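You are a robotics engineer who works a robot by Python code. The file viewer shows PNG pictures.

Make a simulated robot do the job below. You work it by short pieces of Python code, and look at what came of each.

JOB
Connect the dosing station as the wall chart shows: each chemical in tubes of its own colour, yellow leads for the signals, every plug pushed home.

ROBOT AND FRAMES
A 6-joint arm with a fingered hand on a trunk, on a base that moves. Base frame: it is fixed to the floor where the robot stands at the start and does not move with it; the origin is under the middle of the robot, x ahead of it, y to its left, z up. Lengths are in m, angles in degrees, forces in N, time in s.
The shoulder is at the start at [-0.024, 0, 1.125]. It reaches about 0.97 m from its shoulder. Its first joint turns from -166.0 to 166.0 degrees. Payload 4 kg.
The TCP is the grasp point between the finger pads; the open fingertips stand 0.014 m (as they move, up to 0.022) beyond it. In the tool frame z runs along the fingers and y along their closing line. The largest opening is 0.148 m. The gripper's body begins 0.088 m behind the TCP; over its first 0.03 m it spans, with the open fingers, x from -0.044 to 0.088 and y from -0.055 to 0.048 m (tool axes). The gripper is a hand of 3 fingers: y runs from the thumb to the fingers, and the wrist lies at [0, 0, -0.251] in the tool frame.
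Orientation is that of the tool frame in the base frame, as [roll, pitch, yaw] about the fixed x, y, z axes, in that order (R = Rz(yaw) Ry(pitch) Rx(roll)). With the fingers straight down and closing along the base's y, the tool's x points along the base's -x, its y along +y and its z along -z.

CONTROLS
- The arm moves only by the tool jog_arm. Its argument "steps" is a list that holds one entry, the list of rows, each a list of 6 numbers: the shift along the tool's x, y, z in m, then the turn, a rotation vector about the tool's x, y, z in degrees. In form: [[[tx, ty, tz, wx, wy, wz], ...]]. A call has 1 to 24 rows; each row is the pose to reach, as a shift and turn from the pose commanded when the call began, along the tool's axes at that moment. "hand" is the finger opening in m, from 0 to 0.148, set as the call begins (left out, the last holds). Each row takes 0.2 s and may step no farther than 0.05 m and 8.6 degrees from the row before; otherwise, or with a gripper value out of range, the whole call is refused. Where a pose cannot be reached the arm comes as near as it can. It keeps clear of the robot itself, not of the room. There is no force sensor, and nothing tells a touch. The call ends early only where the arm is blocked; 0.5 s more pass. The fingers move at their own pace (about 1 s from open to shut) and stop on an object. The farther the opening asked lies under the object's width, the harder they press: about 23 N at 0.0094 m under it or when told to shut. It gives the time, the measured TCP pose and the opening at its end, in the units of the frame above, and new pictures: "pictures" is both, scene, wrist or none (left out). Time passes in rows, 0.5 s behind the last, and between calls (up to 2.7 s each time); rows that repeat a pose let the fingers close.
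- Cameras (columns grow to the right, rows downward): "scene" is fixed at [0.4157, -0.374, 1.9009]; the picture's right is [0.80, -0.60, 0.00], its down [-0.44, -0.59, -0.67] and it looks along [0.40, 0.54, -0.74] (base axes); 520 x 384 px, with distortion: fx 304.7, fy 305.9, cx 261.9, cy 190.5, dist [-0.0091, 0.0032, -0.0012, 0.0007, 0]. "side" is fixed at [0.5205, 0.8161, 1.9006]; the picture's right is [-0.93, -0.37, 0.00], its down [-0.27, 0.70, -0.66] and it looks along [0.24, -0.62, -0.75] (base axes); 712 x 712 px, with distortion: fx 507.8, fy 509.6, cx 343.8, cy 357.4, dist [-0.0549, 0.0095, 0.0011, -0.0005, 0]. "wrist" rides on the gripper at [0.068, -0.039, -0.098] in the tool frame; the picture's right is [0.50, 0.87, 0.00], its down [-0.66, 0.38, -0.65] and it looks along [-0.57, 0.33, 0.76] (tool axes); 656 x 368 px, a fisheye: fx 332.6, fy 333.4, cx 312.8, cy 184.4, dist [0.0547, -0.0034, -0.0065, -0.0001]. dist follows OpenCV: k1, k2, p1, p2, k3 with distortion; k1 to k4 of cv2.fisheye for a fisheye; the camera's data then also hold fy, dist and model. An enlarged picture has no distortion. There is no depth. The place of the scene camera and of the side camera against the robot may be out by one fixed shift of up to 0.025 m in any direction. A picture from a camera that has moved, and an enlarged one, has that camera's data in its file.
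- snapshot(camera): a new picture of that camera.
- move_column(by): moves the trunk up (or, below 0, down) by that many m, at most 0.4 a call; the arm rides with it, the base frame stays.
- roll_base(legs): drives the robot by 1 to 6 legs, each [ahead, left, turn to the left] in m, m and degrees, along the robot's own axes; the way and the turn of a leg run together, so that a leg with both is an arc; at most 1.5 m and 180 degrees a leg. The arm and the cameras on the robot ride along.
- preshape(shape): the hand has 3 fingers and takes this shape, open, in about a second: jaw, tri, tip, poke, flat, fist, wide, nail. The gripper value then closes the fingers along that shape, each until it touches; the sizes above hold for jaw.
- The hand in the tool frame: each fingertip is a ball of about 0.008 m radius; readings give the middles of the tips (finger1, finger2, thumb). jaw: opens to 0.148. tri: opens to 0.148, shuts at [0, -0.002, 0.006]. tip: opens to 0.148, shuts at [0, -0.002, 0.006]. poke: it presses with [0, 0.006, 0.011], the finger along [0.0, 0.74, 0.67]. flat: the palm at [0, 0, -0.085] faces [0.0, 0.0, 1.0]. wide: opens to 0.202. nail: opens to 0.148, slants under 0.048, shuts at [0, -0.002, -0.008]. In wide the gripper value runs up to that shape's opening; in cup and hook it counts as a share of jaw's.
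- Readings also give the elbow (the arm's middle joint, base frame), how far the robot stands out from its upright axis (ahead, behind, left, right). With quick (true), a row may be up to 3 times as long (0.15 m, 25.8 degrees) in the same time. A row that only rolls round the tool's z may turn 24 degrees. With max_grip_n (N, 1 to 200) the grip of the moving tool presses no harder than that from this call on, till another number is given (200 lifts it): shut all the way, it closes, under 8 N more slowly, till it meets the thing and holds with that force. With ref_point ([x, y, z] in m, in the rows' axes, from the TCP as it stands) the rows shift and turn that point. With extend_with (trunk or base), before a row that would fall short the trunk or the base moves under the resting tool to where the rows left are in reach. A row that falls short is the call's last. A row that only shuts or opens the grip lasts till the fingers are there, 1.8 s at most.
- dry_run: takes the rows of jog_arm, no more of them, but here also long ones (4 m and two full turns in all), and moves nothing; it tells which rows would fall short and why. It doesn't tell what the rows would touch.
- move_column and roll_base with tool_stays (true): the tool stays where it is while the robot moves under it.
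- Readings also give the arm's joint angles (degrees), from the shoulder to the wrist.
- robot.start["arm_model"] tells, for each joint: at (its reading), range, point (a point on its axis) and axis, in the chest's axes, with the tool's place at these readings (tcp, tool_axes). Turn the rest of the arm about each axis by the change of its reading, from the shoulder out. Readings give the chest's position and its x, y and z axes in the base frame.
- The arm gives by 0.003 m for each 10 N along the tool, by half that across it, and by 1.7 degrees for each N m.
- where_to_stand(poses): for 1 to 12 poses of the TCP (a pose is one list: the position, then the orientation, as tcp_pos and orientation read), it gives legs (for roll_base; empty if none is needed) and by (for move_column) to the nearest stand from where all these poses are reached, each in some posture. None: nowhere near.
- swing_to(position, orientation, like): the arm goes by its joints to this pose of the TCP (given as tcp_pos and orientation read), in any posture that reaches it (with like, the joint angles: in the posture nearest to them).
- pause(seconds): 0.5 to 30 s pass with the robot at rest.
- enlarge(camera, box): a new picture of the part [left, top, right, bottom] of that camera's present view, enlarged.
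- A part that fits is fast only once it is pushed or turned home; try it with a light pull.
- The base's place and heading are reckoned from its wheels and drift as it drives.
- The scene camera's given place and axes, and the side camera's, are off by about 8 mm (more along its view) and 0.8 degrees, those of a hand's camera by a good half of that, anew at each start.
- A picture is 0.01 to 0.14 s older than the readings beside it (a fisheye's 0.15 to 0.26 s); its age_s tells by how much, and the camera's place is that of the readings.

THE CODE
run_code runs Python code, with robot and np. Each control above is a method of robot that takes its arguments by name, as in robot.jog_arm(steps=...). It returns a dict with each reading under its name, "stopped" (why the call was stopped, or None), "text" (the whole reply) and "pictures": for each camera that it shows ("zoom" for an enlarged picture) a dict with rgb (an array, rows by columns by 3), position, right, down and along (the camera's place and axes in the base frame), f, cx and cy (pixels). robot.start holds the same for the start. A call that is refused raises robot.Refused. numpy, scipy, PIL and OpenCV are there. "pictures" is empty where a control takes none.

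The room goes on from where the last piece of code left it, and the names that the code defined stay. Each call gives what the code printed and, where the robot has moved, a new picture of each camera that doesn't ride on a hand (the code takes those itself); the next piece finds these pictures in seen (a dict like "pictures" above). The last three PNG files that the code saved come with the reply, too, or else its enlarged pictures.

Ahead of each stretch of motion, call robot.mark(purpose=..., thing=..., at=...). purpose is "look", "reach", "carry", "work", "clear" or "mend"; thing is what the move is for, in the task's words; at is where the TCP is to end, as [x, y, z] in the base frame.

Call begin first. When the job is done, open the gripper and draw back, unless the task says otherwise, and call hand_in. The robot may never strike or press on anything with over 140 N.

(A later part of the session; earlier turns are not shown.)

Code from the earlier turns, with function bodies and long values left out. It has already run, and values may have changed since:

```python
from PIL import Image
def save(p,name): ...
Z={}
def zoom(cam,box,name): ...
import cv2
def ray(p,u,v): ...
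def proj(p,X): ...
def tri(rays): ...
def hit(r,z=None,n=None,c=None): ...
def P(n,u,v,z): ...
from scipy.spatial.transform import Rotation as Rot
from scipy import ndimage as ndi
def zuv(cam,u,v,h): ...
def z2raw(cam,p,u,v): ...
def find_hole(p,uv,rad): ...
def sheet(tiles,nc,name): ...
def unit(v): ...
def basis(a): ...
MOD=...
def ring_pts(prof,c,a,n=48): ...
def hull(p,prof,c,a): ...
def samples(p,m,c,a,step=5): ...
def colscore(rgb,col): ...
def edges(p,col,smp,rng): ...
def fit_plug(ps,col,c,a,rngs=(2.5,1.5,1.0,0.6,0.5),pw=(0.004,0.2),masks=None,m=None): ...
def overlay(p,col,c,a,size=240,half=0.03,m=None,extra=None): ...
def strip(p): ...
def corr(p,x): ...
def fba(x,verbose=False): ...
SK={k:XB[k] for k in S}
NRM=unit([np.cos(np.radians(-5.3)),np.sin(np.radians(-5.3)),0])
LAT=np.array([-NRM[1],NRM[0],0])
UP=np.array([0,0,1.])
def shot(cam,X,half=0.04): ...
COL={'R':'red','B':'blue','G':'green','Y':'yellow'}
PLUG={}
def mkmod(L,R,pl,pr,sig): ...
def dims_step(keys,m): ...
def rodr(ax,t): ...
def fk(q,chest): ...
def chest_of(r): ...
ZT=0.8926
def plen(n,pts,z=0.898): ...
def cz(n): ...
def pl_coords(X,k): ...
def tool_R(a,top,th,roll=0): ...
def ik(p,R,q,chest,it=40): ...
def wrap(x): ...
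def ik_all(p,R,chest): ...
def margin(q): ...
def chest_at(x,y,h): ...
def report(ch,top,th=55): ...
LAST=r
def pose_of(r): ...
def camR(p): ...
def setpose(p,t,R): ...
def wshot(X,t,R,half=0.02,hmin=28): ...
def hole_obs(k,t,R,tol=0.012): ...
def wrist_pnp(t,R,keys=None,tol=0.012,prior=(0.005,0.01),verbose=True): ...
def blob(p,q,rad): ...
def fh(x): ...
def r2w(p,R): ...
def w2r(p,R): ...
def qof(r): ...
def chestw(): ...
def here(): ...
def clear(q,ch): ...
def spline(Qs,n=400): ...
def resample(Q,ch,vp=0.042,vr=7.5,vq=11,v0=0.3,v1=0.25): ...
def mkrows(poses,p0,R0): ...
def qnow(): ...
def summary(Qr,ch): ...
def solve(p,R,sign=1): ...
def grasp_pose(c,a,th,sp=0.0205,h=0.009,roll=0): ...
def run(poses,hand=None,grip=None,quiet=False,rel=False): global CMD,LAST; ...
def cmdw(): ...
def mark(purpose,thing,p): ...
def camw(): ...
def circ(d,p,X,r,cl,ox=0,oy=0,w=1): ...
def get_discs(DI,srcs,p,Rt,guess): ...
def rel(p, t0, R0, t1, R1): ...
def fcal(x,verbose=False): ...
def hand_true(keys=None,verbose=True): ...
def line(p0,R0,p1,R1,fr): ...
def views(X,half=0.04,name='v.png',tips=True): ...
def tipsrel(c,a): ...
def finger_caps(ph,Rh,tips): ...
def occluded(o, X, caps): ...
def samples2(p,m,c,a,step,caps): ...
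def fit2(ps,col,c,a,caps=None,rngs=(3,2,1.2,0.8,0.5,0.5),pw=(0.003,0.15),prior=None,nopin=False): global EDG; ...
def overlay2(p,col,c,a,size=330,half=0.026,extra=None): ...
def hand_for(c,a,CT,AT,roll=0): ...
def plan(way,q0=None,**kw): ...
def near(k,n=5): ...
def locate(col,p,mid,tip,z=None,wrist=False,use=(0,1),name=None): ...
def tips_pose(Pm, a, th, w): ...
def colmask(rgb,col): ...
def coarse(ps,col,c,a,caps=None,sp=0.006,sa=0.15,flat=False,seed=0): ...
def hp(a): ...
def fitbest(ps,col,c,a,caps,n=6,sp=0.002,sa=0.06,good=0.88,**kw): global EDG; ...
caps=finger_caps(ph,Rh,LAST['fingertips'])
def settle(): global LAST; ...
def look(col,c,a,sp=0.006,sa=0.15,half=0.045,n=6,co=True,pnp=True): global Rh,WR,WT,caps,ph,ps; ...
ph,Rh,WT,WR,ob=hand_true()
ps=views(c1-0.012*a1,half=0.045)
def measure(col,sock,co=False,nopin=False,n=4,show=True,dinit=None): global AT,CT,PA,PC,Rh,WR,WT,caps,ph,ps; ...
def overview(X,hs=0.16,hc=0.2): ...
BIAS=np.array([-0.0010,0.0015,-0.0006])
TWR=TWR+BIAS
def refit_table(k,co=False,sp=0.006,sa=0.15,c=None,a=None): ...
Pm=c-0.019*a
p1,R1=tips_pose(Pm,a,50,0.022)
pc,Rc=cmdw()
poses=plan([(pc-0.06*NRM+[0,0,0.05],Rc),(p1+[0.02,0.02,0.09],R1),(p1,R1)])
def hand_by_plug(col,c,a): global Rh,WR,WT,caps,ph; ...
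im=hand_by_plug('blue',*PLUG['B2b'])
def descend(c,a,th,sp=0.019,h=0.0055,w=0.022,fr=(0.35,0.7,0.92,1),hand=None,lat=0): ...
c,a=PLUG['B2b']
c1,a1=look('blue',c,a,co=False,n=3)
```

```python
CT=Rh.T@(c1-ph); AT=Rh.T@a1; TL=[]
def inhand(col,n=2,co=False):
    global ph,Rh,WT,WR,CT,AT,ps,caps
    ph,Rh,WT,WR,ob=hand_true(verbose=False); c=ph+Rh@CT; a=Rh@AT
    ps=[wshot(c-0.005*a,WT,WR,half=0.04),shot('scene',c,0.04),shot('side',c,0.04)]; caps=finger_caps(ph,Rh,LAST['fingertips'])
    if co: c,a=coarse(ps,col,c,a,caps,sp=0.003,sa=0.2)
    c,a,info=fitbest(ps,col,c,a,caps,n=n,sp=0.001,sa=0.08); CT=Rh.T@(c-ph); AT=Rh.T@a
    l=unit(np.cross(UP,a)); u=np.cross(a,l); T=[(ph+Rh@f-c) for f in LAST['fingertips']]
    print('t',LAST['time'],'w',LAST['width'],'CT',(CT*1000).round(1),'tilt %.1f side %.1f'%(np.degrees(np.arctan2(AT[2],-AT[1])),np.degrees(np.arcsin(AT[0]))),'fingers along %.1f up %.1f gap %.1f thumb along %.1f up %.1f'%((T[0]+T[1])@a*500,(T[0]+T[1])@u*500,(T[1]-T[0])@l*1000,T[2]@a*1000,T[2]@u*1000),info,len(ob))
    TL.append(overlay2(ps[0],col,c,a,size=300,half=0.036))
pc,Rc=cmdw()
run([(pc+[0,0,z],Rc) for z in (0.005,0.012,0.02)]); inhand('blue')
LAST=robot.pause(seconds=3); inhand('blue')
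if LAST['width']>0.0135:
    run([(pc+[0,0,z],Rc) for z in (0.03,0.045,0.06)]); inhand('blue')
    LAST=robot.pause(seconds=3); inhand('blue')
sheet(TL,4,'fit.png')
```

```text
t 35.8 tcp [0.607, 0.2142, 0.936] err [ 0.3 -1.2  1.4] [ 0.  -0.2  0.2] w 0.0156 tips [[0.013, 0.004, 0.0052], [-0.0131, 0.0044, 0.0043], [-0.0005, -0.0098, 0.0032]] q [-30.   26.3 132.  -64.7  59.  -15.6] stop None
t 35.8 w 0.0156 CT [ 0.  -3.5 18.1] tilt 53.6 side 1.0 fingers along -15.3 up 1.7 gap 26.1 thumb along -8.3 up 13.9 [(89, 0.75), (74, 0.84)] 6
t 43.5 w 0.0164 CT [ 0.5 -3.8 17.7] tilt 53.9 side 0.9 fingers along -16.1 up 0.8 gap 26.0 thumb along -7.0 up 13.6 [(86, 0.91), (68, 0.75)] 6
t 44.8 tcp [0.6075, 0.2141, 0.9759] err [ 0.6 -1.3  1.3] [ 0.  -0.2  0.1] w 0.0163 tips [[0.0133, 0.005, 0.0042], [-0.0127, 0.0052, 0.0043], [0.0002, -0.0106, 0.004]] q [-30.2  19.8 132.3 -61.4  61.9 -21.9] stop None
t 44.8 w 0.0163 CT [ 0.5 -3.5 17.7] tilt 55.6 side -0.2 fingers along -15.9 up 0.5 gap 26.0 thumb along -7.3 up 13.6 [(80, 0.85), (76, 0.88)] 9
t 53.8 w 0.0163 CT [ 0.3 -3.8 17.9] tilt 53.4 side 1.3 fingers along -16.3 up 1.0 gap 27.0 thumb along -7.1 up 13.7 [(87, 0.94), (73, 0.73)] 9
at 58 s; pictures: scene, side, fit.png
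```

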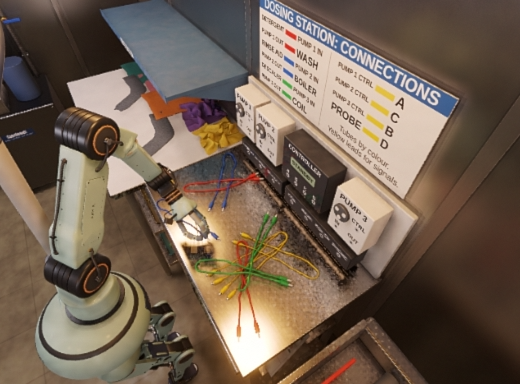

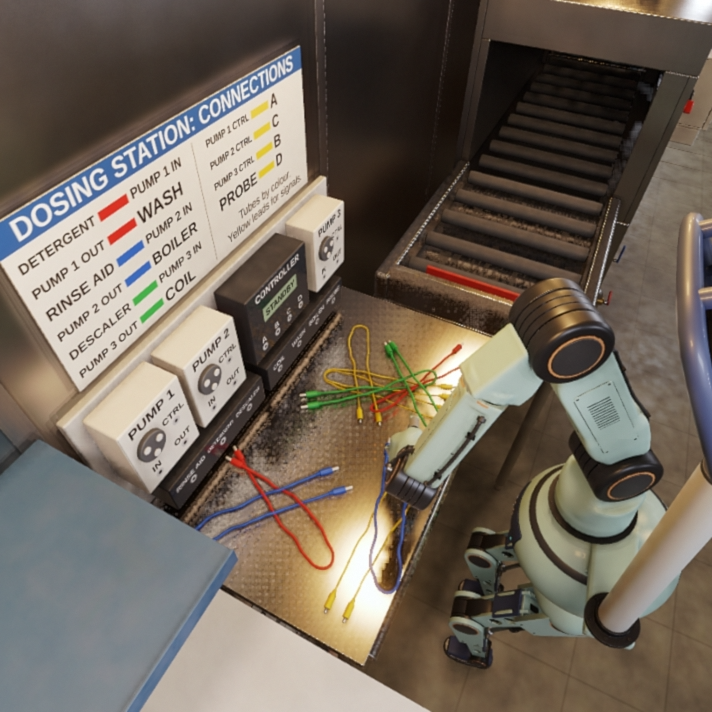

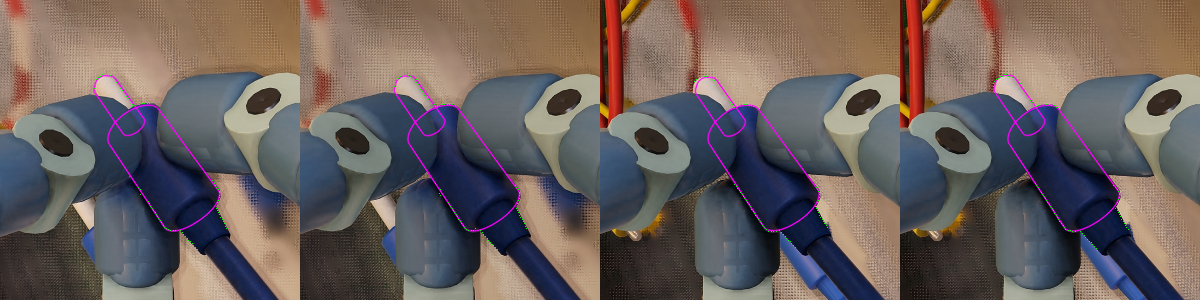

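```python
TL=[]; pc,Rc=cmdw(); P_test=(pc.copy(),Rc.copy())
def yawed(p,R,d,dp=np.zeros(3)): return (p+dp,Rot.from_euler('z',d,degrees=True).as_matrix()@R)
poses=plan([yawed(pc,Rc,22,np.array([0.015,0,0])),yawed(pc,Rc,45,np.array([0.04,0.01,0]))],vr=6)
run(poses); inhand('blue',co=True)
if LAST['width']>0.0135:
    run([cmdw()]*2,hand=0.008); inhand('blue')
sheet(TL,4,'fit.png')
```

```text
rows 10 min clear 0.067 table0 at 9 margin -4 min|q6| 48 end q [ -25.   12.  151. -114.   48.  -15.]
t 62.9 tcp [0.6448, 0.2163, 0.9776] err [-2.  -9.3  3.1] [ -0.1  -0.6 -10.1] w 0.0166 tips [[0.0124, 0.0057, 0.0041], [-0.0137, 0.0053, 0.0042], [0.0002, -0.0106, 0.004]] q [ -26.9   13.   146.6 -100.1   50.   -17.8] stop None
!! time: 62.9
tcp_pos: [0.6448, 0.2163, 0.9776]
orientation: [-129.6, 0.2, -132.2]
width: 0.0166
shape: jaw
fingertips: [[0.0124, 0.0057, 0.0041], [-0.0137, 0.0053, 0.0042], [0.0002, -0.0106, 0.004]]
joint angles: [-26.9, 13.0, 0.0, 146.6, -100.1, 50.0, -17.8]
elbow: [0.4058, 0.2761, 1.464]
out of reach, approached as far as the arm can: row 8 (row 8: joint 3 at its end (1 is at the shoulder); short by 0.003 m and 5.0 degrees)
joints allow a turn about the tool's z of: [190.0, -150.0]
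trunk travel left (down, up): [-0.275, 0.042]
robot x, y, heading: [0.2755, 0.2199, -0.2]
stands out: [0.393, 0.278, 0.341, 0.26]
chest position: [0.2204, 0.2207, 1.1302]
chest axes: [[0.9912, 0.0008, -0.1323], [-0.0008, 1.0, -0.0001], [0.1323, 0.0002, 0.9912]]
t 62.9 w 0.0166 CT [-4.2  2.5 20.5] tilt 71.6 side -10.3 fingers along -16.8 up 2.3 gap 25.5 thumb along -12.1 up 17.5 [(44, 0.77), (92, 0.72), (11, 0.73)] 10
t 71.0 tcp [0.6448, 0.2162, 0.9776] err [-0.  -0.1  0. ] [-0. -0.  0.] w 0.0153 tips [[0.0118, 0.0037, 0.0046], [-0.0125, 0.003, 0.0032], [-0.0003, -0.0085, 0.0032]] q [ -26.9   13.   146.6 -100.1   50.   -17.8] stop None
t 71.0 w 0.0153 CT [-1. -1. 19.] tilt 60.2 side -6.0 fingers along -15.3 up 3.7 gap 24.2 thumb along -10.0 up 14.3 [(57, 0.82), (98, 0.67), (7, 0.43)] 10
at 75 s; pictures: scene, side, fit.png
```

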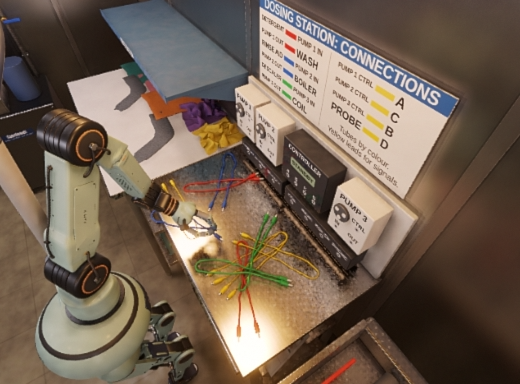

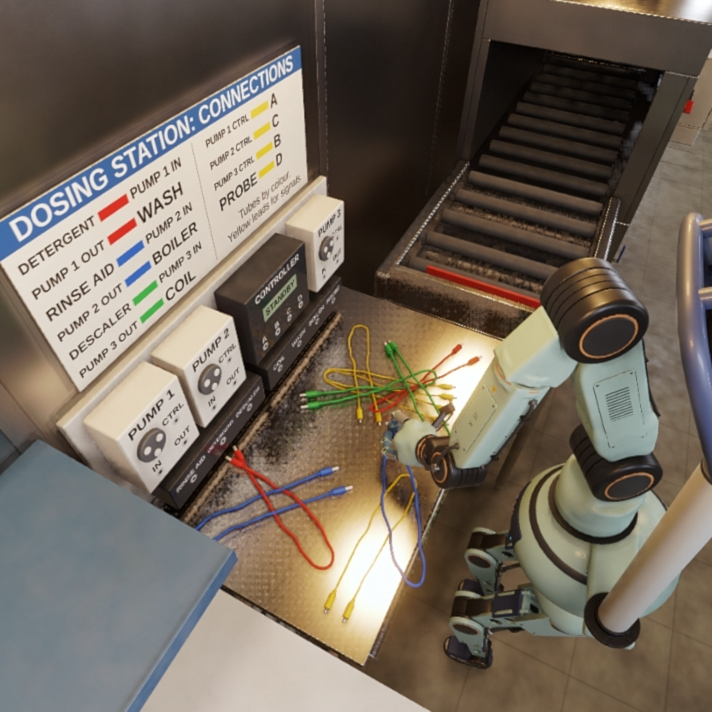

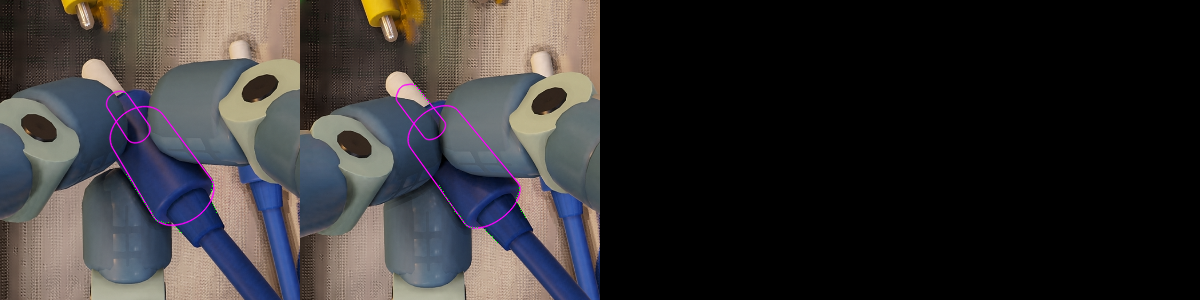

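```python
TL=[]; CT=np.array([0.0003,-0.003,0.0179]); AT=unit([0,-np.cos(np.radians(53)),np.sin(np.radians(53))])
inhand('blue',n=8)
c=ph+Rh@CT; a=Rh@AT
sheet([overlay2(p,'blue',c,a,size=400,half=0.036) for p in ps],3,'fit.png')
```

```text
t 71.0 w 0.0153 CT [ 0.3 -3.4 18.5] tilt 50.2 side 0.3 fingers along -15.6 up 4.2 gap 24.3 thumb along -8.5 up 13.7 [(88, 0.82), (83, 0.69), (25, 0.84)] 10
at 75 s; pictures: fit.png
```

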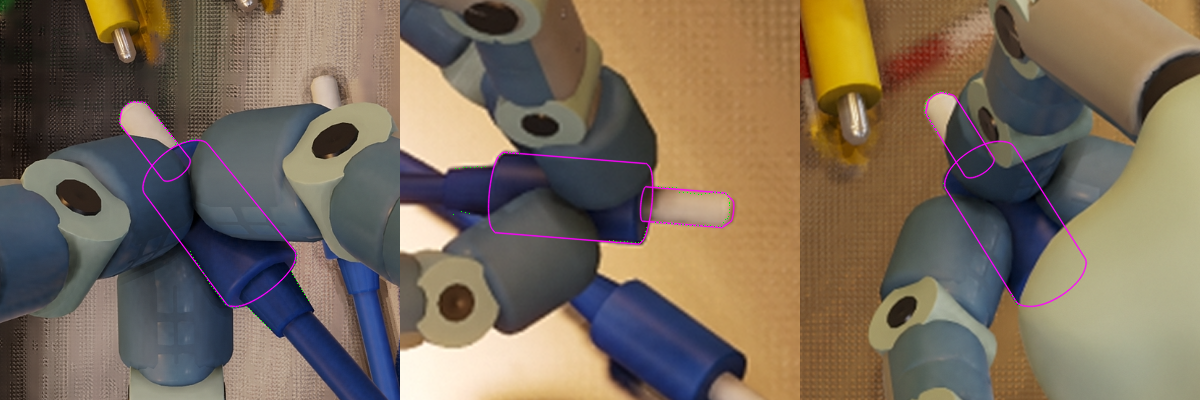

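```python
def plan(way,q0=None,minmargin=3,**kw):
    ch=chestw(); q=ik(*cmdw(),qof(LAST),ch)[0] if q0 is None else q0; Qs=[q]
    for w in way:
        if isinstance(w,tuple):
            qq=solve(*w)
            if qq is None: raise Exception('no ik')
            q=qq
        else: q=w
        Qs.append(q)
    Qr=resample(spline(Qs),ch,**kw); summary(Qr,ch)
    if min(margin(q) for q in Qr)<min(minmargin,margin(Qs[0])-0.2): raise Exception('joint limit')
    return [fk(q,ch)[:2] for q in Qr]
p2=shot('scene',np.array([0.58,0.33,0.92]),0.22); p1=shot('side',np.array([0.58,0.33,0.92]),0.2)
c,a=PLUG['B2b']; mark('mend','plug of a blue tube, set back down',c)
pc,Rc=P_test
poses=plan([yawed(pc,Rc,8,np.array([0.008,0,0])),yawed(pc,Rc,-4,np.array([0.002,0,-0.02])),yawed(pc,Rc,-3,np.array([0.002,0,-0.058]))],vr=6,vp=0.025)
run(poses)
pc,Rc=cmdw()
run([(pc,Rc),(pc+[0,0,0.012],Rc),(pc+[0,0,0.035],Rc)],hand=0.024)
im=Image.new('RGB',(712+520,712)); im.paste(Image.fromarray(p1['rgb']),(0,0)); im.paste(Image.fromarray(p2['rgb']),(712,0)); im.save('v.png')
```

```text
rows 9 min clear 0.009 table0 at 8 margin 2 min|q6| 51 end q [-29.  30. 129. -63.  59. -14.]
t 77.2 tcp [0.6087, 0.2149, 0.9164] err [ 0.  -0.5 -0.2] [-0.1 -0.4  0.2] w 0.0154 tips [[0.011, 0.0005, 0.0036], [-0.0103, 0.001, 0.0032], [0.0008, -0.0058, 0.0017]] q [-29.4  30.  129.5 -63.3  58.9 -13.7] stop None
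t 78.7 tcp [0.6084, 0.2168, 0.9506] err [-0.4  1.4 -1. ] [-0.1 -0.2 -0.2] w 0.022 tips [[0.0169, 0.008, 0.0057], [-0.0161, 0.0084, 0.0064], [0.0003, -0.0173, 0.0044]] q [-29.7  24.6 129.9 -60.1  61.5 -19. ] stop None
at 79 s; pictures: scene, side, v.png
```

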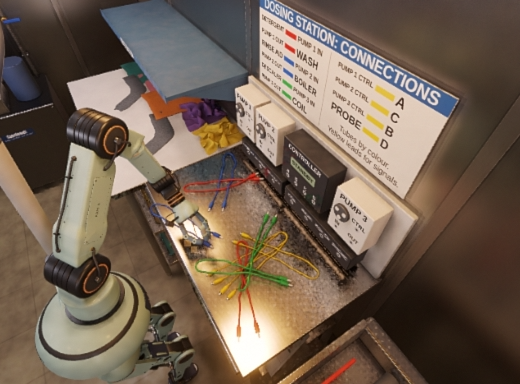

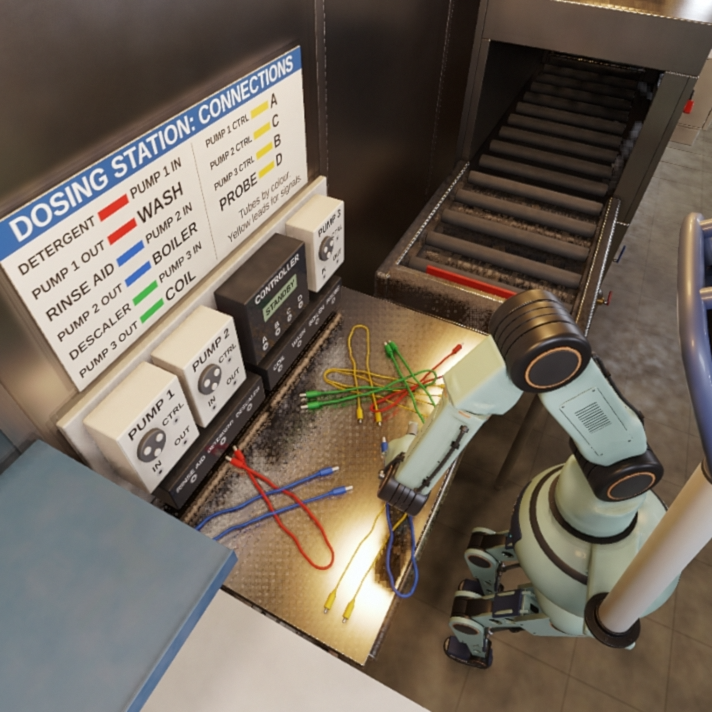

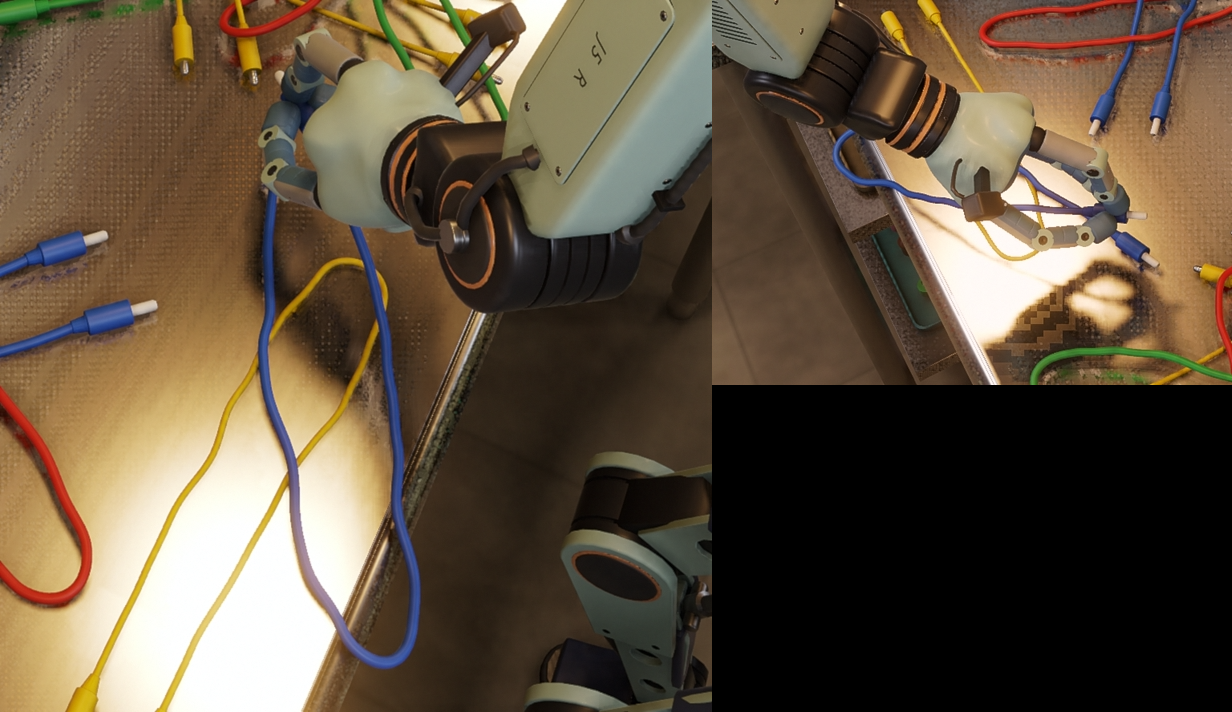

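```python
overview(np.array([0.88,0.39,0.90]),0.14,0.16)
def from_px(k,s_mid,s_tip,c_mid,c_tip,za='a',zb='b'):
    m=MOD['sig' if k[0]=='Y' else 'tube']
    mid=tri([ray(Z[za],*s_mid),ray(Z[zb],c_mid[0]-712,c_mid[1])])[0]; tip=tri([ray(Z[za],*s_tip),ray(Z[zb],c_tip[0]-712,c_tip[1])])[0]
    a=unit(tip-mid); return refit_table(k,c=mid+a*m['L']/2,a=a)
tl=from_px('R1b',(213,268),(153,236),(1078,142),(1120,124))+from_px('R1a',(226,225),(198,178),(1107,166),(1155,165))
sheet(tl,4,'fit.png')
for hd in (-14,-5,0,5,10,15,25,30):
    for th in (45,50,55):
        a_=Rot.from_euler('z',hd,degrees=True).apply([1,0,0]); q=solve(*tips_pose(np.array([0.94,0.415,0.9]),a_,th,0.022)); print(hd,th,np.round(np.degrees(q[3:])),end=' | ')
    print()
```

```text
R1b [0.9624 0.3797 0.9086] heading -5.9 pitch 3.5 [(183, 0.92), (133, 0.75)]
R1a [0.967  0.3524 0.9004] heading -34.6 pitch -0.4 [(149, 0.93), (143, 0.77)]
-14 45 [-87.  28. -67.] | -14 50 [-100.   32.  -53.] | -14 55 [-111.   37.  -42.] | 
-5 45 [-100.   21.  -62.] | -5 50 [-116.   26.  -45.] | -5 55 [-127.   32.  -33.] | 
0 45 [-109.   17.  -57.] | 0 50 [-128.   23.  -38.] | 0 55 [-138.   29.  -28.] | 
5 45 [-121.   14.  -50.] | 5 50 [-141.   20.  -30.] | 5 55 [-150.   28.  -21.] | 
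10 45 [-139.   11.  -37.] | 10 50 [-156.   18.  -20.] | 10 55 [-163.   26.  -13.] | 
15 45 [-166.    9.  -15.] | 15 50 [-173.   17.   -7.] | 15 55 [-176.   26.   -5.] | 
25 45 [133.  10.  37.] | 25 50 [150.  18.  19.] | 25 55 [157.  26.  12.] | 
30 45 [114.  13.  51.] | 30 50 [134.  20.  30.] | 30 55 [144.  27.  20.] |
at 79 s; pictures: v.png, fit.png
```

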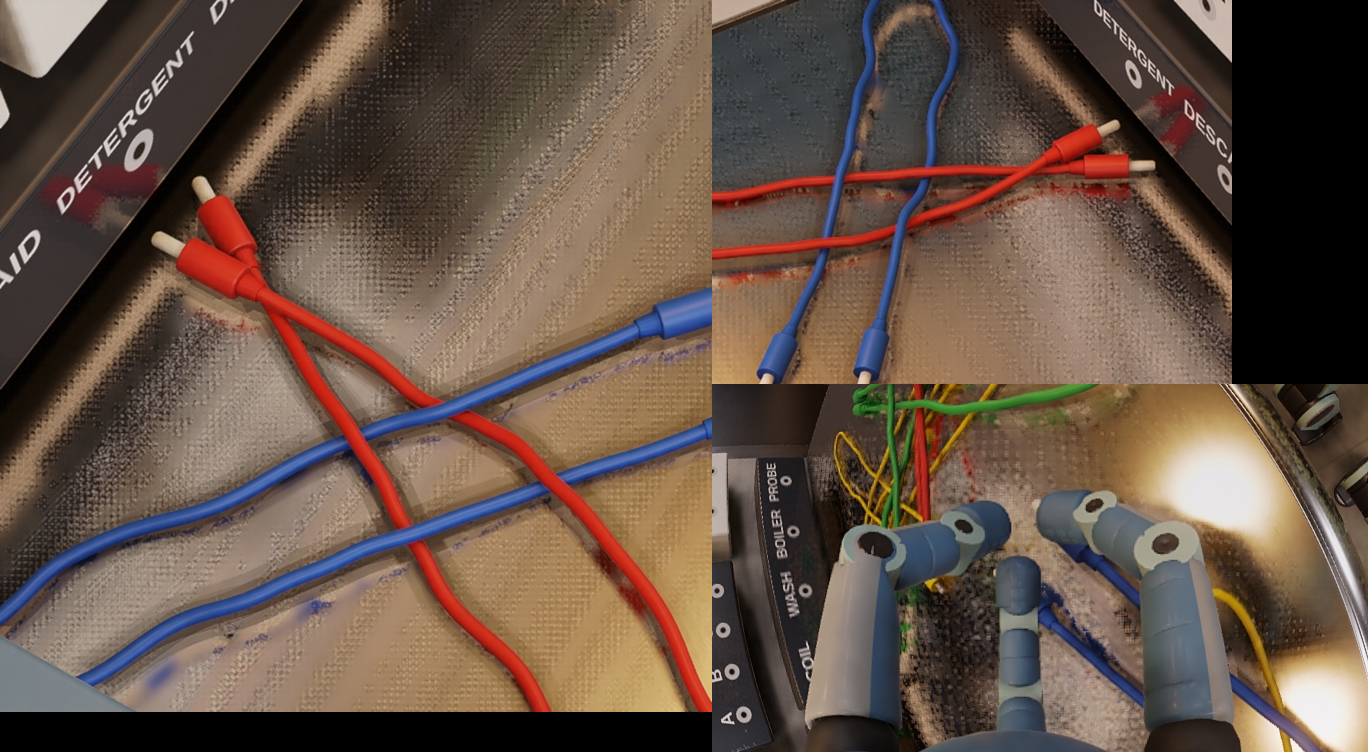

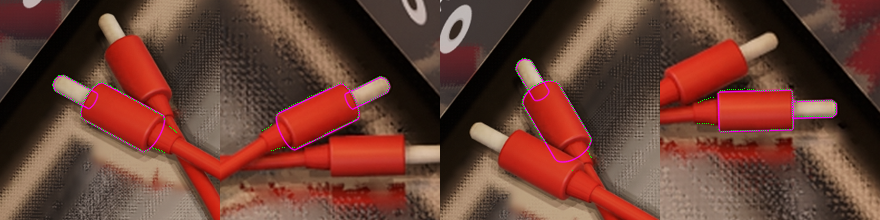

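```python
def tips_pose(Pm,a,th,w,roll=0,level=True):
    R=tool_R(unit(a*[1,1,0]) if level else a,'thumb',th,roll); return Pm-R@np.array([0,(0.008+w/2)/2,0.0058]),R
c,a=PLUG['R1b']; mark('mend','first plug of a red tube',c)
upr=Rot.from_rotvec(unit(a*[1,1,0])*np.radians(-25)).apply(UP)
Pm=c-0.020*a; p1,R1=tips_pose(Pm+0.024*upr-0.004*a,a,43,0.022,roll=-25)
pc,Rc=cmdw()
poses=plan([(pc+[0.03,0,0.05],Rc),(p1+[-0.06,0.0,0.06],R1),(p1,R1)])
run(poses,hand=0.022)
```

```text
rows 13 min clear 0.027 panel1 at 12 margin 19 min|q6| 43 end q [ -27.   45.   82.  -76.   43. -100.]
t 81.8 tcp [0.9379, 0.3998, 0.9459] err [-0.4  1.3  0.1] [-0.4  0.1  0. ] w 0.0222 tips [[0.0171, 0.009, 0.0061], [-0.017, 0.0092, 0.0055], [0.0, -0.0187, 0.0068]] q [ -27.6   45.3   82.2  -76.1   43.8 -100. ] stop None
at 82 s; pictures: scene, side
```

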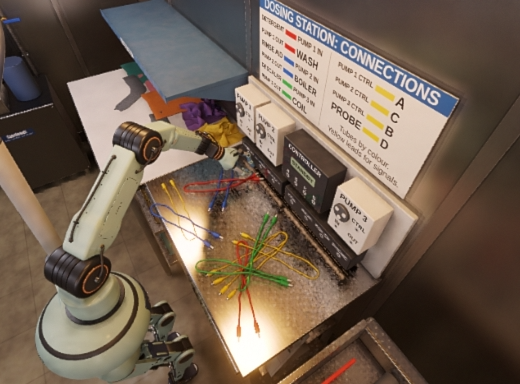

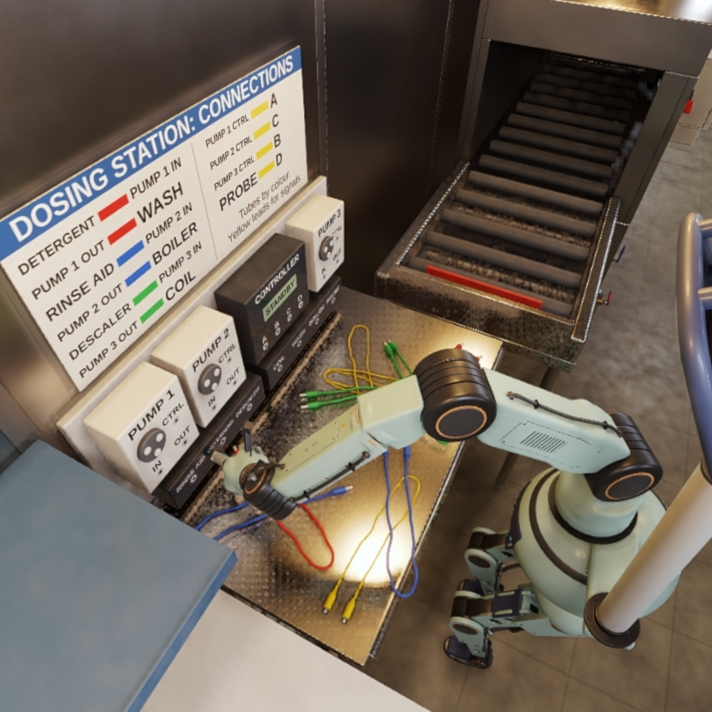

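```python
im=hand_by_plug('red',*PLUG['R1b']); ps=views(c-0.015*a,half=0.045)
```

```text
socks ['DET'] plug shift [ 0.1 -0.9  0.1] [(117, 0.95)] true-cmd [-0.7  1.9 -0.3]
f1 over table 43.5 along -22.5 lat -3.5 up 28.9 dist 29.1
f2 over table 29.1 along -24.0 lat 27.5 up 14.6 dist 31.1
th over table 52.8 along -1.3 lat 19.9 up 36.9 dist 41.9
at 82 s; pictures: v.png
```

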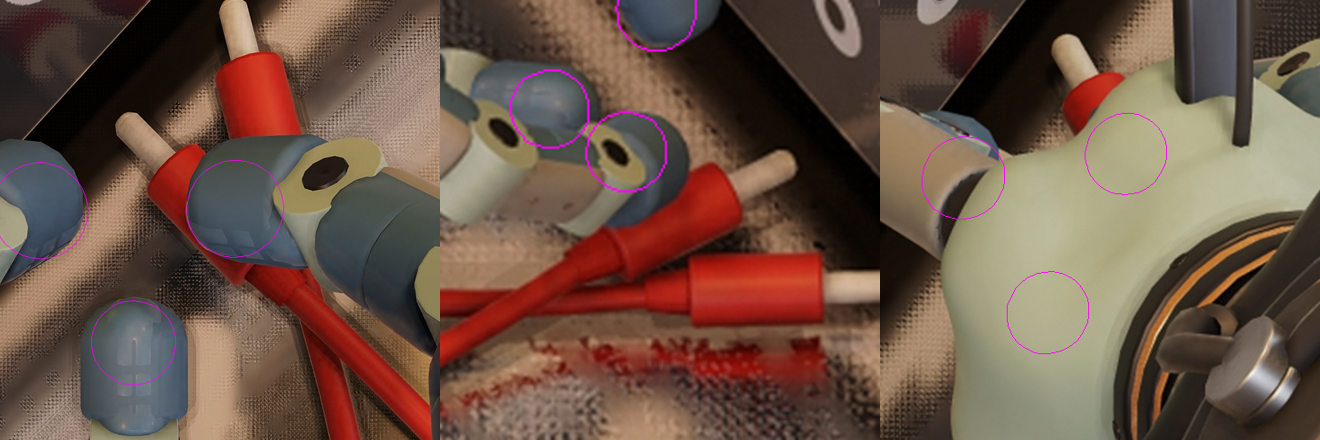

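```python
pc,Rc=cmdw(); p2,R2=tips_pose(c-0.0205*a-0.0008*upr,a,43,0.022,roll=-25)
run(line(pc,Rc,p2-(ph-pc),R2,(0.35,0.7,0.92,1)))
c1,a1=look('red',c,a,co=False,n=3)
```

```text
t 83.0 tcp [0.941, 0.3885, 0.9256] err [-0.4  2.7  1.8] [-0.2 -0.1  0.2] w 0.0224 tips [[0.0168, 0.0082, 0.0057], [-0.0163, 0.0086, 0.0057], [0.0, -0.0187, 0.0068]] q [-26.2  46.9  82.7 -79.   42.2 -97.2] stop None
plug [0.9626 0.3792 0.9077] heading -6.5 pitch 3.9 [(131, 0.89), (87, 0.89)] socks ['RINSE', 'DET']
f1 over table 24.0 along -18.1 lat -15.0 up 10.1 dist 18.1
f2 over table 9.7 along -19.7 lat 14.8 up -4.1 dist 15.4
th over table 32.8 along 2.6 lat 7.9 up 17.5 dist 19.2
at 83 s; pictures: scene, side, fit.png
```

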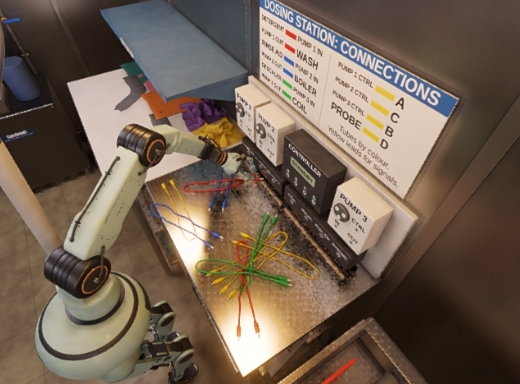

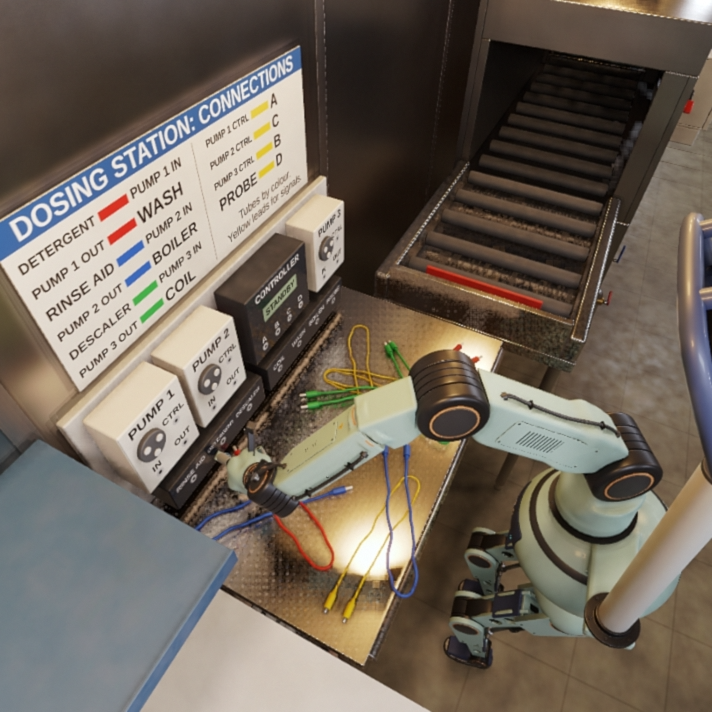

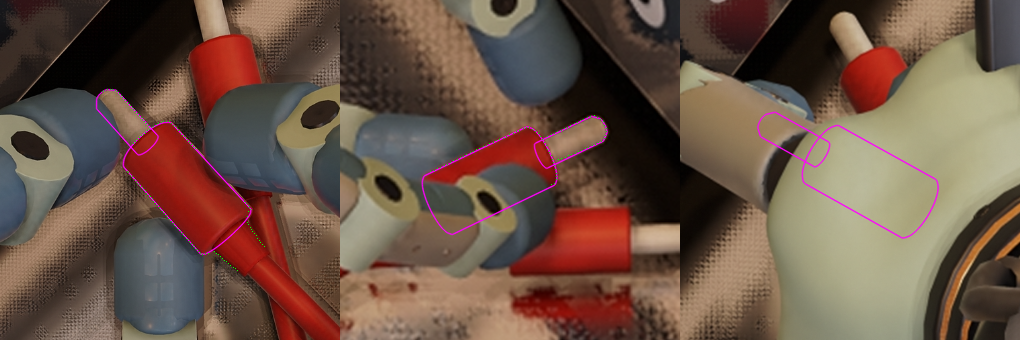

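```python
pc,Rc=cmdw()
run([(pc+[0,0,-0.0035]-0.0005*LAT,Rc)])
run([cmdw()]*2,hand=0.012)
CT=Rh.T@(c1-ph)+np.array([0,-0.002,-0.001]); AT=Rh.T@a1; TL=[]
def inhand(col,n=3,co=False,sock=None,nopin=False):
    global ph,Rh,WT,WR,CT,AT,ps,caps,PC,PA
    ph,Rh,WT,WR,ob=hand_true(verbose=False); c=ph+Rh@CT; a=Rh@AT; m=MOD['sig' if col=='yellow' else 'tube']
    ps=[wshot(c-0.005*a,WT,WR,half=0.04),shot('scene',c,0.04),shot('side',c,0.04)]; caps=finger_caps(ph,Rh,LAST['fingertips'])
    caps+=[(ph+Rh@np.array([0.03,-0.017,-0.13]),ph+Rh@np.array([0.08,-0.046,-0.115]),0.009),(ph+Rh@np.array([0.078,-0.045,-0.115]),ph+Rh@np.array([0.082,-0.047,-0.12]),0.019)]
    if co: c,a=coarse(ps,col,c,a,caps,sp=0.002,sa=0.15)
    c,a,info=fitbest(ps,col,c,a,caps,n=n,sp=0.0012,sa=0.08,nopin=nopin); CT=Rh.T@(c-ph); AT=Rh.T@a; PC,PA=c,a
    T=[np.array(f)-CT for f in LAST['fingertips']]; l=-unit(np.array([1.,0,0])-AT*AT[0]); u=np.cross(AT,l); pc,Rc=cmdw()
    print('t',LAST['time'],'w',LAST['width'],'CT',(CT*1000).round(1),'tilt %.1f side %.1f'%(np.degrees(np.arctan2(AT[2],-AT[1])),np.degrees(np.arcsin(AT[0]))),'| fingers along %.1f up %.1f gap %.1f thumb along %.1f up %.1f |'%((T[0]+T[1])@AT*500,(T[0]+T[1])@u*500,(T[1]-T[0])@l*1000,T[2]@AT*1000,T[2]@u*1000),info,'socks',len(ob))
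    if sock: print('  tip (depth,left,up)',(pl_coords(c+a*m['pl'],sock)*1000).round(2),'face',(pl_coords(c,sock)*1000).round(2),'yaw %.1f pitch %.1f'%(np.degrees(np.arcsin(a@LAT)),np.degrees(np.arcsin(a[2]))),'hand-cmd',(np.array([(ph-pc)@NRM,(ph-pc)@LAT,(ph-pc)[2]])*1000).round(1))
    sheet([overlay2(p,col,c,a,size=340,half=0.034,extra=[SK[sock]] if sock else None) for p in ps],3,'fit.png')
pc,Rc=cmdw(); mark('carry','first plug of a red tube to DETERGENT',SK['DET']-0.025*NRM)
run([(pc+[0,0,z]-NRM*d,Rc) for z,d in ((0.005,0),(0.012,0.002),(0.02,0.006))])
inhand('red',n=6,sock='DET')
```

```text
t 83.7 tcp [0.941, 0.3876, 0.9243] err [-0.3  2.3  4. ] [ 0.1 -0.3  0.1] w 0.0211 tips [[0.0181, 0.0082, 0.0057], [-0.0146, 0.0081, 0.0061], [0.0, -0.0187, 0.0068]] q [-26.2  47.   82.8 -79.4  42.1 -96.5] stop None
t 84.8 tcp [0.942, 0.3875, 0.9206] err [0.7 2.2 0.3] [-0.1 -0.2  0.2] w 0.0144 tips [[0.0116, 0.0021, 0.0042], [-0.0103, 0.0019, 0.0046], [0.0, -0.0079, 0.002]] q [-26.1  47.4  82.8 -79.8  42.  -96.2] stop None
t 86.1 tcp [0.9359, 0.3878, 0.9409] err [0.5 1.9 0.6] [-0.2 -0.2  0.2] w 0.0156 tips [[0.0115, 0.0049, 0.004], [-0.0106, 0.0039, 0.0049], [-0.0003, -0.01, 0.0029]] q [-26.5  44.7  84.5 -78.6  42.5 -97.4] stop None
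t 86.1 w 0.0156 CT [-4.8 -3.6 23.9] tilt 36.3 side -5.2 | fingers along -18.4 up 11.0 gap 21.9 thumb along -7.6 up 20.8 | [(26, 0.58), (53, 0.74)] socks 2
  tip (depth,left,up) [ -7.61  12.53 -38.9 ] face [-23.37  10.57 -40.04] yaw 7.1 pitch 4.1 hand-cmd [ 0.4  0.7 -0.1]
at 87 s; pictures: scene, side, fit.png
```

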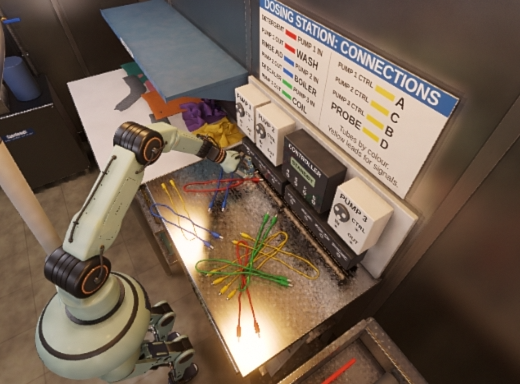

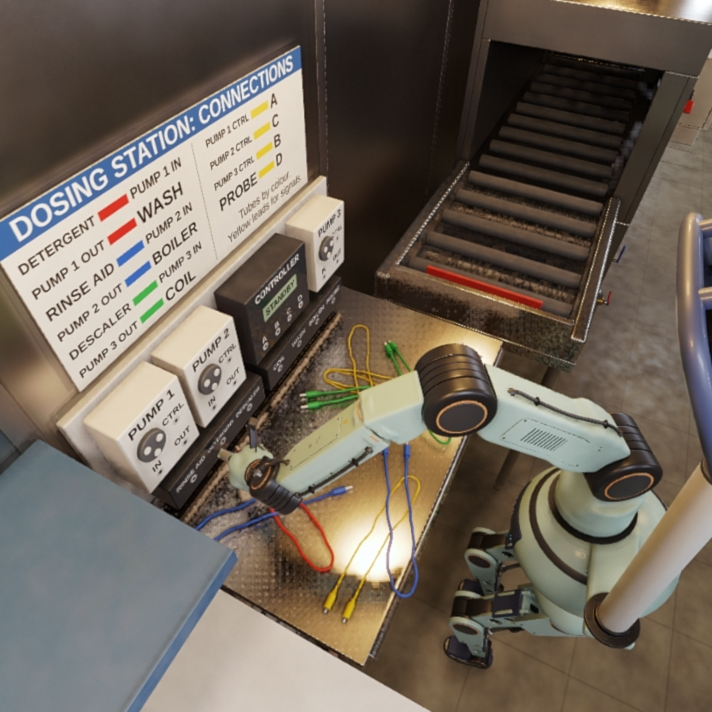

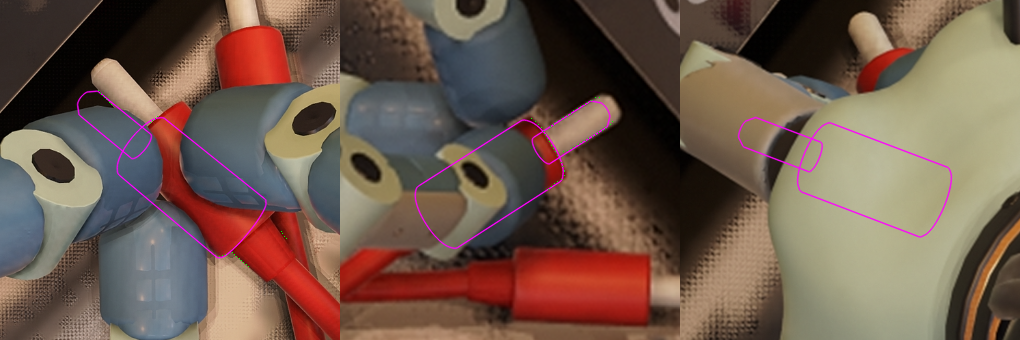

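```python
CT=np.array([0,-0.004,0.022]); AT=unit([0,-np.cos(np.radians(45)),np.sin(np.radians(45))])
inhand('red',n=10,co=True,sock='DET')
```

```text
t 86.1 w 0.0156 CT [ 9.7 -4.9 15.5] tilt 22.9 side 21.5 | fingers along -15.4 up 6.6 gap 21.0 thumb along -3.9 up 13.6 | [(47, 0.79), (53, 0.98), (4, 1.0)] socks 2
  tip (depth,left,up) [-14.38  -2.62 -20.6 ] face [-28.23   0.62 -27.75] yaw -11.7 pitch 26.7 hand-cmd [ 0.4  0.8 -0.3]
at 87 s; pictures: fit.png
```

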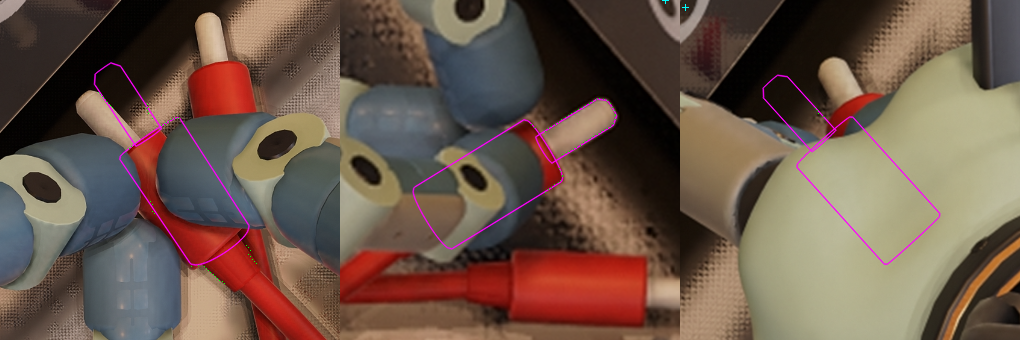

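```python
def classes(p,col):
    key='_k'+col
    if key in p: return p[key]
    rgb=p['rgb']; hsv=cv2.cvtColor(cv2.GaussianBlur(rgb,(0,0),1.2),cv2.COLOR_RGB2HSV).astype(float); h=hsv[...,0]*2; s=hsv[...,1]/255; v=hsv[...,2]/255
    pm=colmask(rgb,col)
    if col=='blue': pm=(h>216)&(h<255)&(s>0.35)&(v>0.08)
    if col=='red': pm=((h<16)|(h>345))&(s>0.6)&(v>0.15)
    if col=='yellow': pm=(h>36)&(h<62)&(s>0.7)&(v>0.22)
    if col=='green': pm=(h>90)&(h<150)&(s>0.5)&(v>0.1)
    fg=(h>70)&(h<216)&~pm&(s>0.04)
    fg=cv2.morphologyEx(fg.astype(np.uint8),cv2.MORPH_OPEN,np.ones((5,5),np.uint8))>0
    pin=(s<0.36)&(v>0.42)&((h<60)|(s<0.08))&~fg
    p[key]=(pm,fg,pin); return p[key]
def coarse_hand(ps,col,ph,Rh,tips,caps,mu0=None,sg0=None,seed=0):
    m=MOD['sig' if col=='yellow' else 'tube']; L,R,pl,pr=m['L'],m['R'],m['pl'],m['pr']; rng=np.random.default_rng(seed); Pm=(np.array(tips[0])+np.array(tips[1]))/2; maps=[]; c=ph+Rh@Pm
    for p in ps:
        sc=p['f']/((c-p['position'])@p['along'])/1000; pm,fg,pin=classes(p,col); Hh,Ww=pm.shape
        vv,uu=np.mgrid[0:Hh:6,0:Ww:6]; d=np.outer((uu.ravel()-p['cx'])/p['f'],p['right'])+np.outer((vv.ravel()-p['cy'])/p['f'],p['down'])+p['along']
        oc=occluded(p['position'],p['position']+d*((c-p['position'])@p['along']+0.005),caps).reshape(vv.shape); oc=cv2.resize(oc.astype(np.float32),(Ww,Hh))>0.5
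        hid=oc&~pm&(fg|~pin)
        B=np.where(pm,1.,np.where(hid,0,-1.)); Pn=np.where(pin,1.,np.where(hid,0,-1.)) if col!='yellow' else np.where(pm,-1.,0)
        g=max(0.5*sc,1); maps.append([cv2.GaussianBlur(x.astype(np.float32),(0,0),g) for x in (B,Pn,pm.astype(float),(pin if col!='yellow' else pin*0).astype(float))])
    G=[(s,l*R,0,1) for s in np.linspace(-L+0.0015,-0.0015,8) for l in(-0.8,-0.3,0.3,0.8)]+[(s,l*(R+0.0012),2,-1.5) for s in np.linspace(-L+0.002,-0.002,8) for l in(-1,1)]
    G+=[(-L-s,l*0.002,0,1) for s in(0.004,0.008,0.013) for l in(-1,1)]+[(-L-s,l*R*k,2,-1.5) for s,k in((0.007,0.95),(0.013,0.7)) for l in(-1,1)]+[(0.006,l*R*0.7,2,-1.5) for l in(-1,1)]
    G+=[(s,l*pr,1,1.2) for s in np.linspace(0.006,pl-0.0012,4) for l in(-0.6,0.6)]+[(s,l*(pr+0.0012),3,-1) for s in np.linspace(0.007,pl-0.001,4) for l in(-1,1)]+[(pl+0.0025,l*pr,3,-2) for l in(-0.5,0.5)]
    G=np.array(G)
    mu0=np.array([0.018,0.002,0,52,0] if mu0 is None else mu0,float); sg0=np.array([0.004,0.003,0.001,9,5] if sg0 is None else sg0,float); mu=mu0.copy(); Cv=np.diag(sg0**2)
    for it in range(10):
        x=rng.multivariate_normal(mu,Cv,8000 if it<2 else 1500); th=np.radians(x[:,3]); sd_=np.radians(x[:,4])
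        At=np.stack([np.sin(sd_),-np.cos(th)*np.cos(sd_),np.sin(th)*np.cos(sd_)],1); Ut=np.stack([0*th,-np.sin(th),-np.cos(th)],1)
        Ct=Pm+At*x[:,0:1]-Ut*x[:,1:2]+np.array([1.,0,0])*x[:,2:3]; A=At@Rh.T; Cc=ph+Ct@Rh.T; S_=-0.5*(((x-mu0)/sg0)**2).sum(1)
        for p,M in zip(ps,maps):
            n=np.cross(A,Cc-p['position']); n/=np.linalg.norm(n,axis=1)[:,None]
            for j in range(4):
                g=G[G[:,2]==j]; X=Cc[:,None]+g[None,:,0:1]*A[:,None]+g[None,:,1:2]*n[:,None]; uv=proj(p,X.reshape(-1,3))
                S_+=ndi.map_coordinates(M[j],[uv[:,1],uv[:,0]],order=1,cval=0).reshape(len(x),-1)@g[:,3]
        el=np.argsort(-S_)[:60]; mu=x[el].mean(0); Cv=np.cov(x[el].T)*1.5+np.diag((sg0*0.01)**2)
    return Cc[el[0]],A[el[0]]
def inhand(col,n=2,co=True,sock=None,nopin=False,mu0=None,sg0=None,use=(0,1,2)):
    global ph,Rh,WT,WR,CT,AT,ps,caps,PC,PA
    ph,Rh,WT,WR,ob=hand_true(verbose=False); c=ph+Rh@CT; a=Rh@AT; m=MOD['sig' if col=='yellow' else 'tube']
    ps=[wshot(c-0.008*a,WT,WR,half=0.042),shot('scene',c-0.005*a,0.04),shot('side',c-0.005*a,0.04)]; caps=finger_caps(ph,Rh,LAST['fingertips'])
    caps+=[(ph+Rh@np.array([0.03,-0.017,-0.13]),ph+Rh@np.array([0.08,-0.046,-0.115]),0.009),(ph+Rh@np.array([0.078,-0.045,-0.115]),ph+Rh@np.array([0.082,-0.047,-0.12]),0.019)]
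    pu=[ps[i] for i in use]
    if co: c,a=coarse_hand(pu,col,ph,Rh,LAST['fingertips'],caps,mu0,sg0)
    Pm=(np.array(LAST['fingertips'][0])+np.array(LAST['fingertips'][1]))/2
    def pri(c_,a_):
        ct=Rh.T@(c_-ph); at=Rh.T@a_; x=ct+at*((Pm-ct)@at); return [(x[0]-Pm[0])/0.001*0.3,at[0]/0.1*0.3]
    c,a,info=fit2(pu,col,c,a,caps,rngs=(1.5,1.2,0.8,0.6,0.5,0.5) if co else (2.5,1.8,1.2,0.8,0.6,0.5),nopin=nopin,prior=pri); CT=Rh.T@(c-ph); AT=Rh.T@a; PC,PA=c,a
    T=[np.array(f)-CT for f in LAST['fingertips']]; l=-unit(np.array([1.,0,0])-AT*AT[0]); u=np.cross(AT,l); pc,Rc=cmdw()
    print('t',LAST['time'],'w',LAST['width'],'CT',(CT*1000).round(1),'tilt %.1f side %.1f'%(np.degrees(np.arctan2(AT[2],-AT[1])),np.degrees(np.arcsin(AT[0]))),'| fingers along %.1f up %.1f gap %.1f thumb along %.1f up %.1f |'%((T[0]+T[1])@AT*500,(T[0]+T[1])@u*500,(T[1]-T[0])@l*1000,T[2]@AT*1000,T[2]@u*1000),info,'socks',len(ob))
    if sock: print('  tip (depth,left,up)',(pl_coords(c+a*m['pl'],sock)*1000).round(2),'face',(pl_coords(c,sock)*1000).round(2),'yaw %.1f pitch %.1f'%(np.degrees(np.arcsin(a@LAT)),np.degrees(np.arcsin(a[2]))),'hand-cmd',(np.array([(ph-pc)@NRM,(ph-pc)@LAT,(ph-pc)[2]])*1000).round(1))
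    sheet([overlay2(p,col,c,a,size=340,half=0.034,extra=[SK[sock]] if sock else None) for p in ps],3,'fit.png')
CT=np.array([0,-0.004,0.022]); AT=unit([0,-np.cos(np.radians(45)),np.sin(np.radians(45))])
inhand('red',sock='DET')
tl=[]
for p in ps:
    pm,fg,pin=classes(p,'red'); tl.append(Image.fromarray((np.stack([pm,pin,fg],2)*255).astype(np.uint8)).resize((260,260)))
sheet(tl,3,'cls.png')
```

```text
t 86.1 w 0.0156 CT [ 2.9 -5.1 19.8] tilt 31.2 side 7.5 | fingers along -16.2 up 8.2 gap 22.1 thumb along -4.9 up 17.0 | [(67, 0.76), (64, 0.98)] socks 2
  tip (depth,left,up) [ -9.73   4.8  -29.5 ] face [-25.16   5.45 -33.36] yaw -2.4 pitch 14.0 hand-cmd [ 0.4  0.8 -0.3]
at 87 s; pictures: fit.png, cls.png
```

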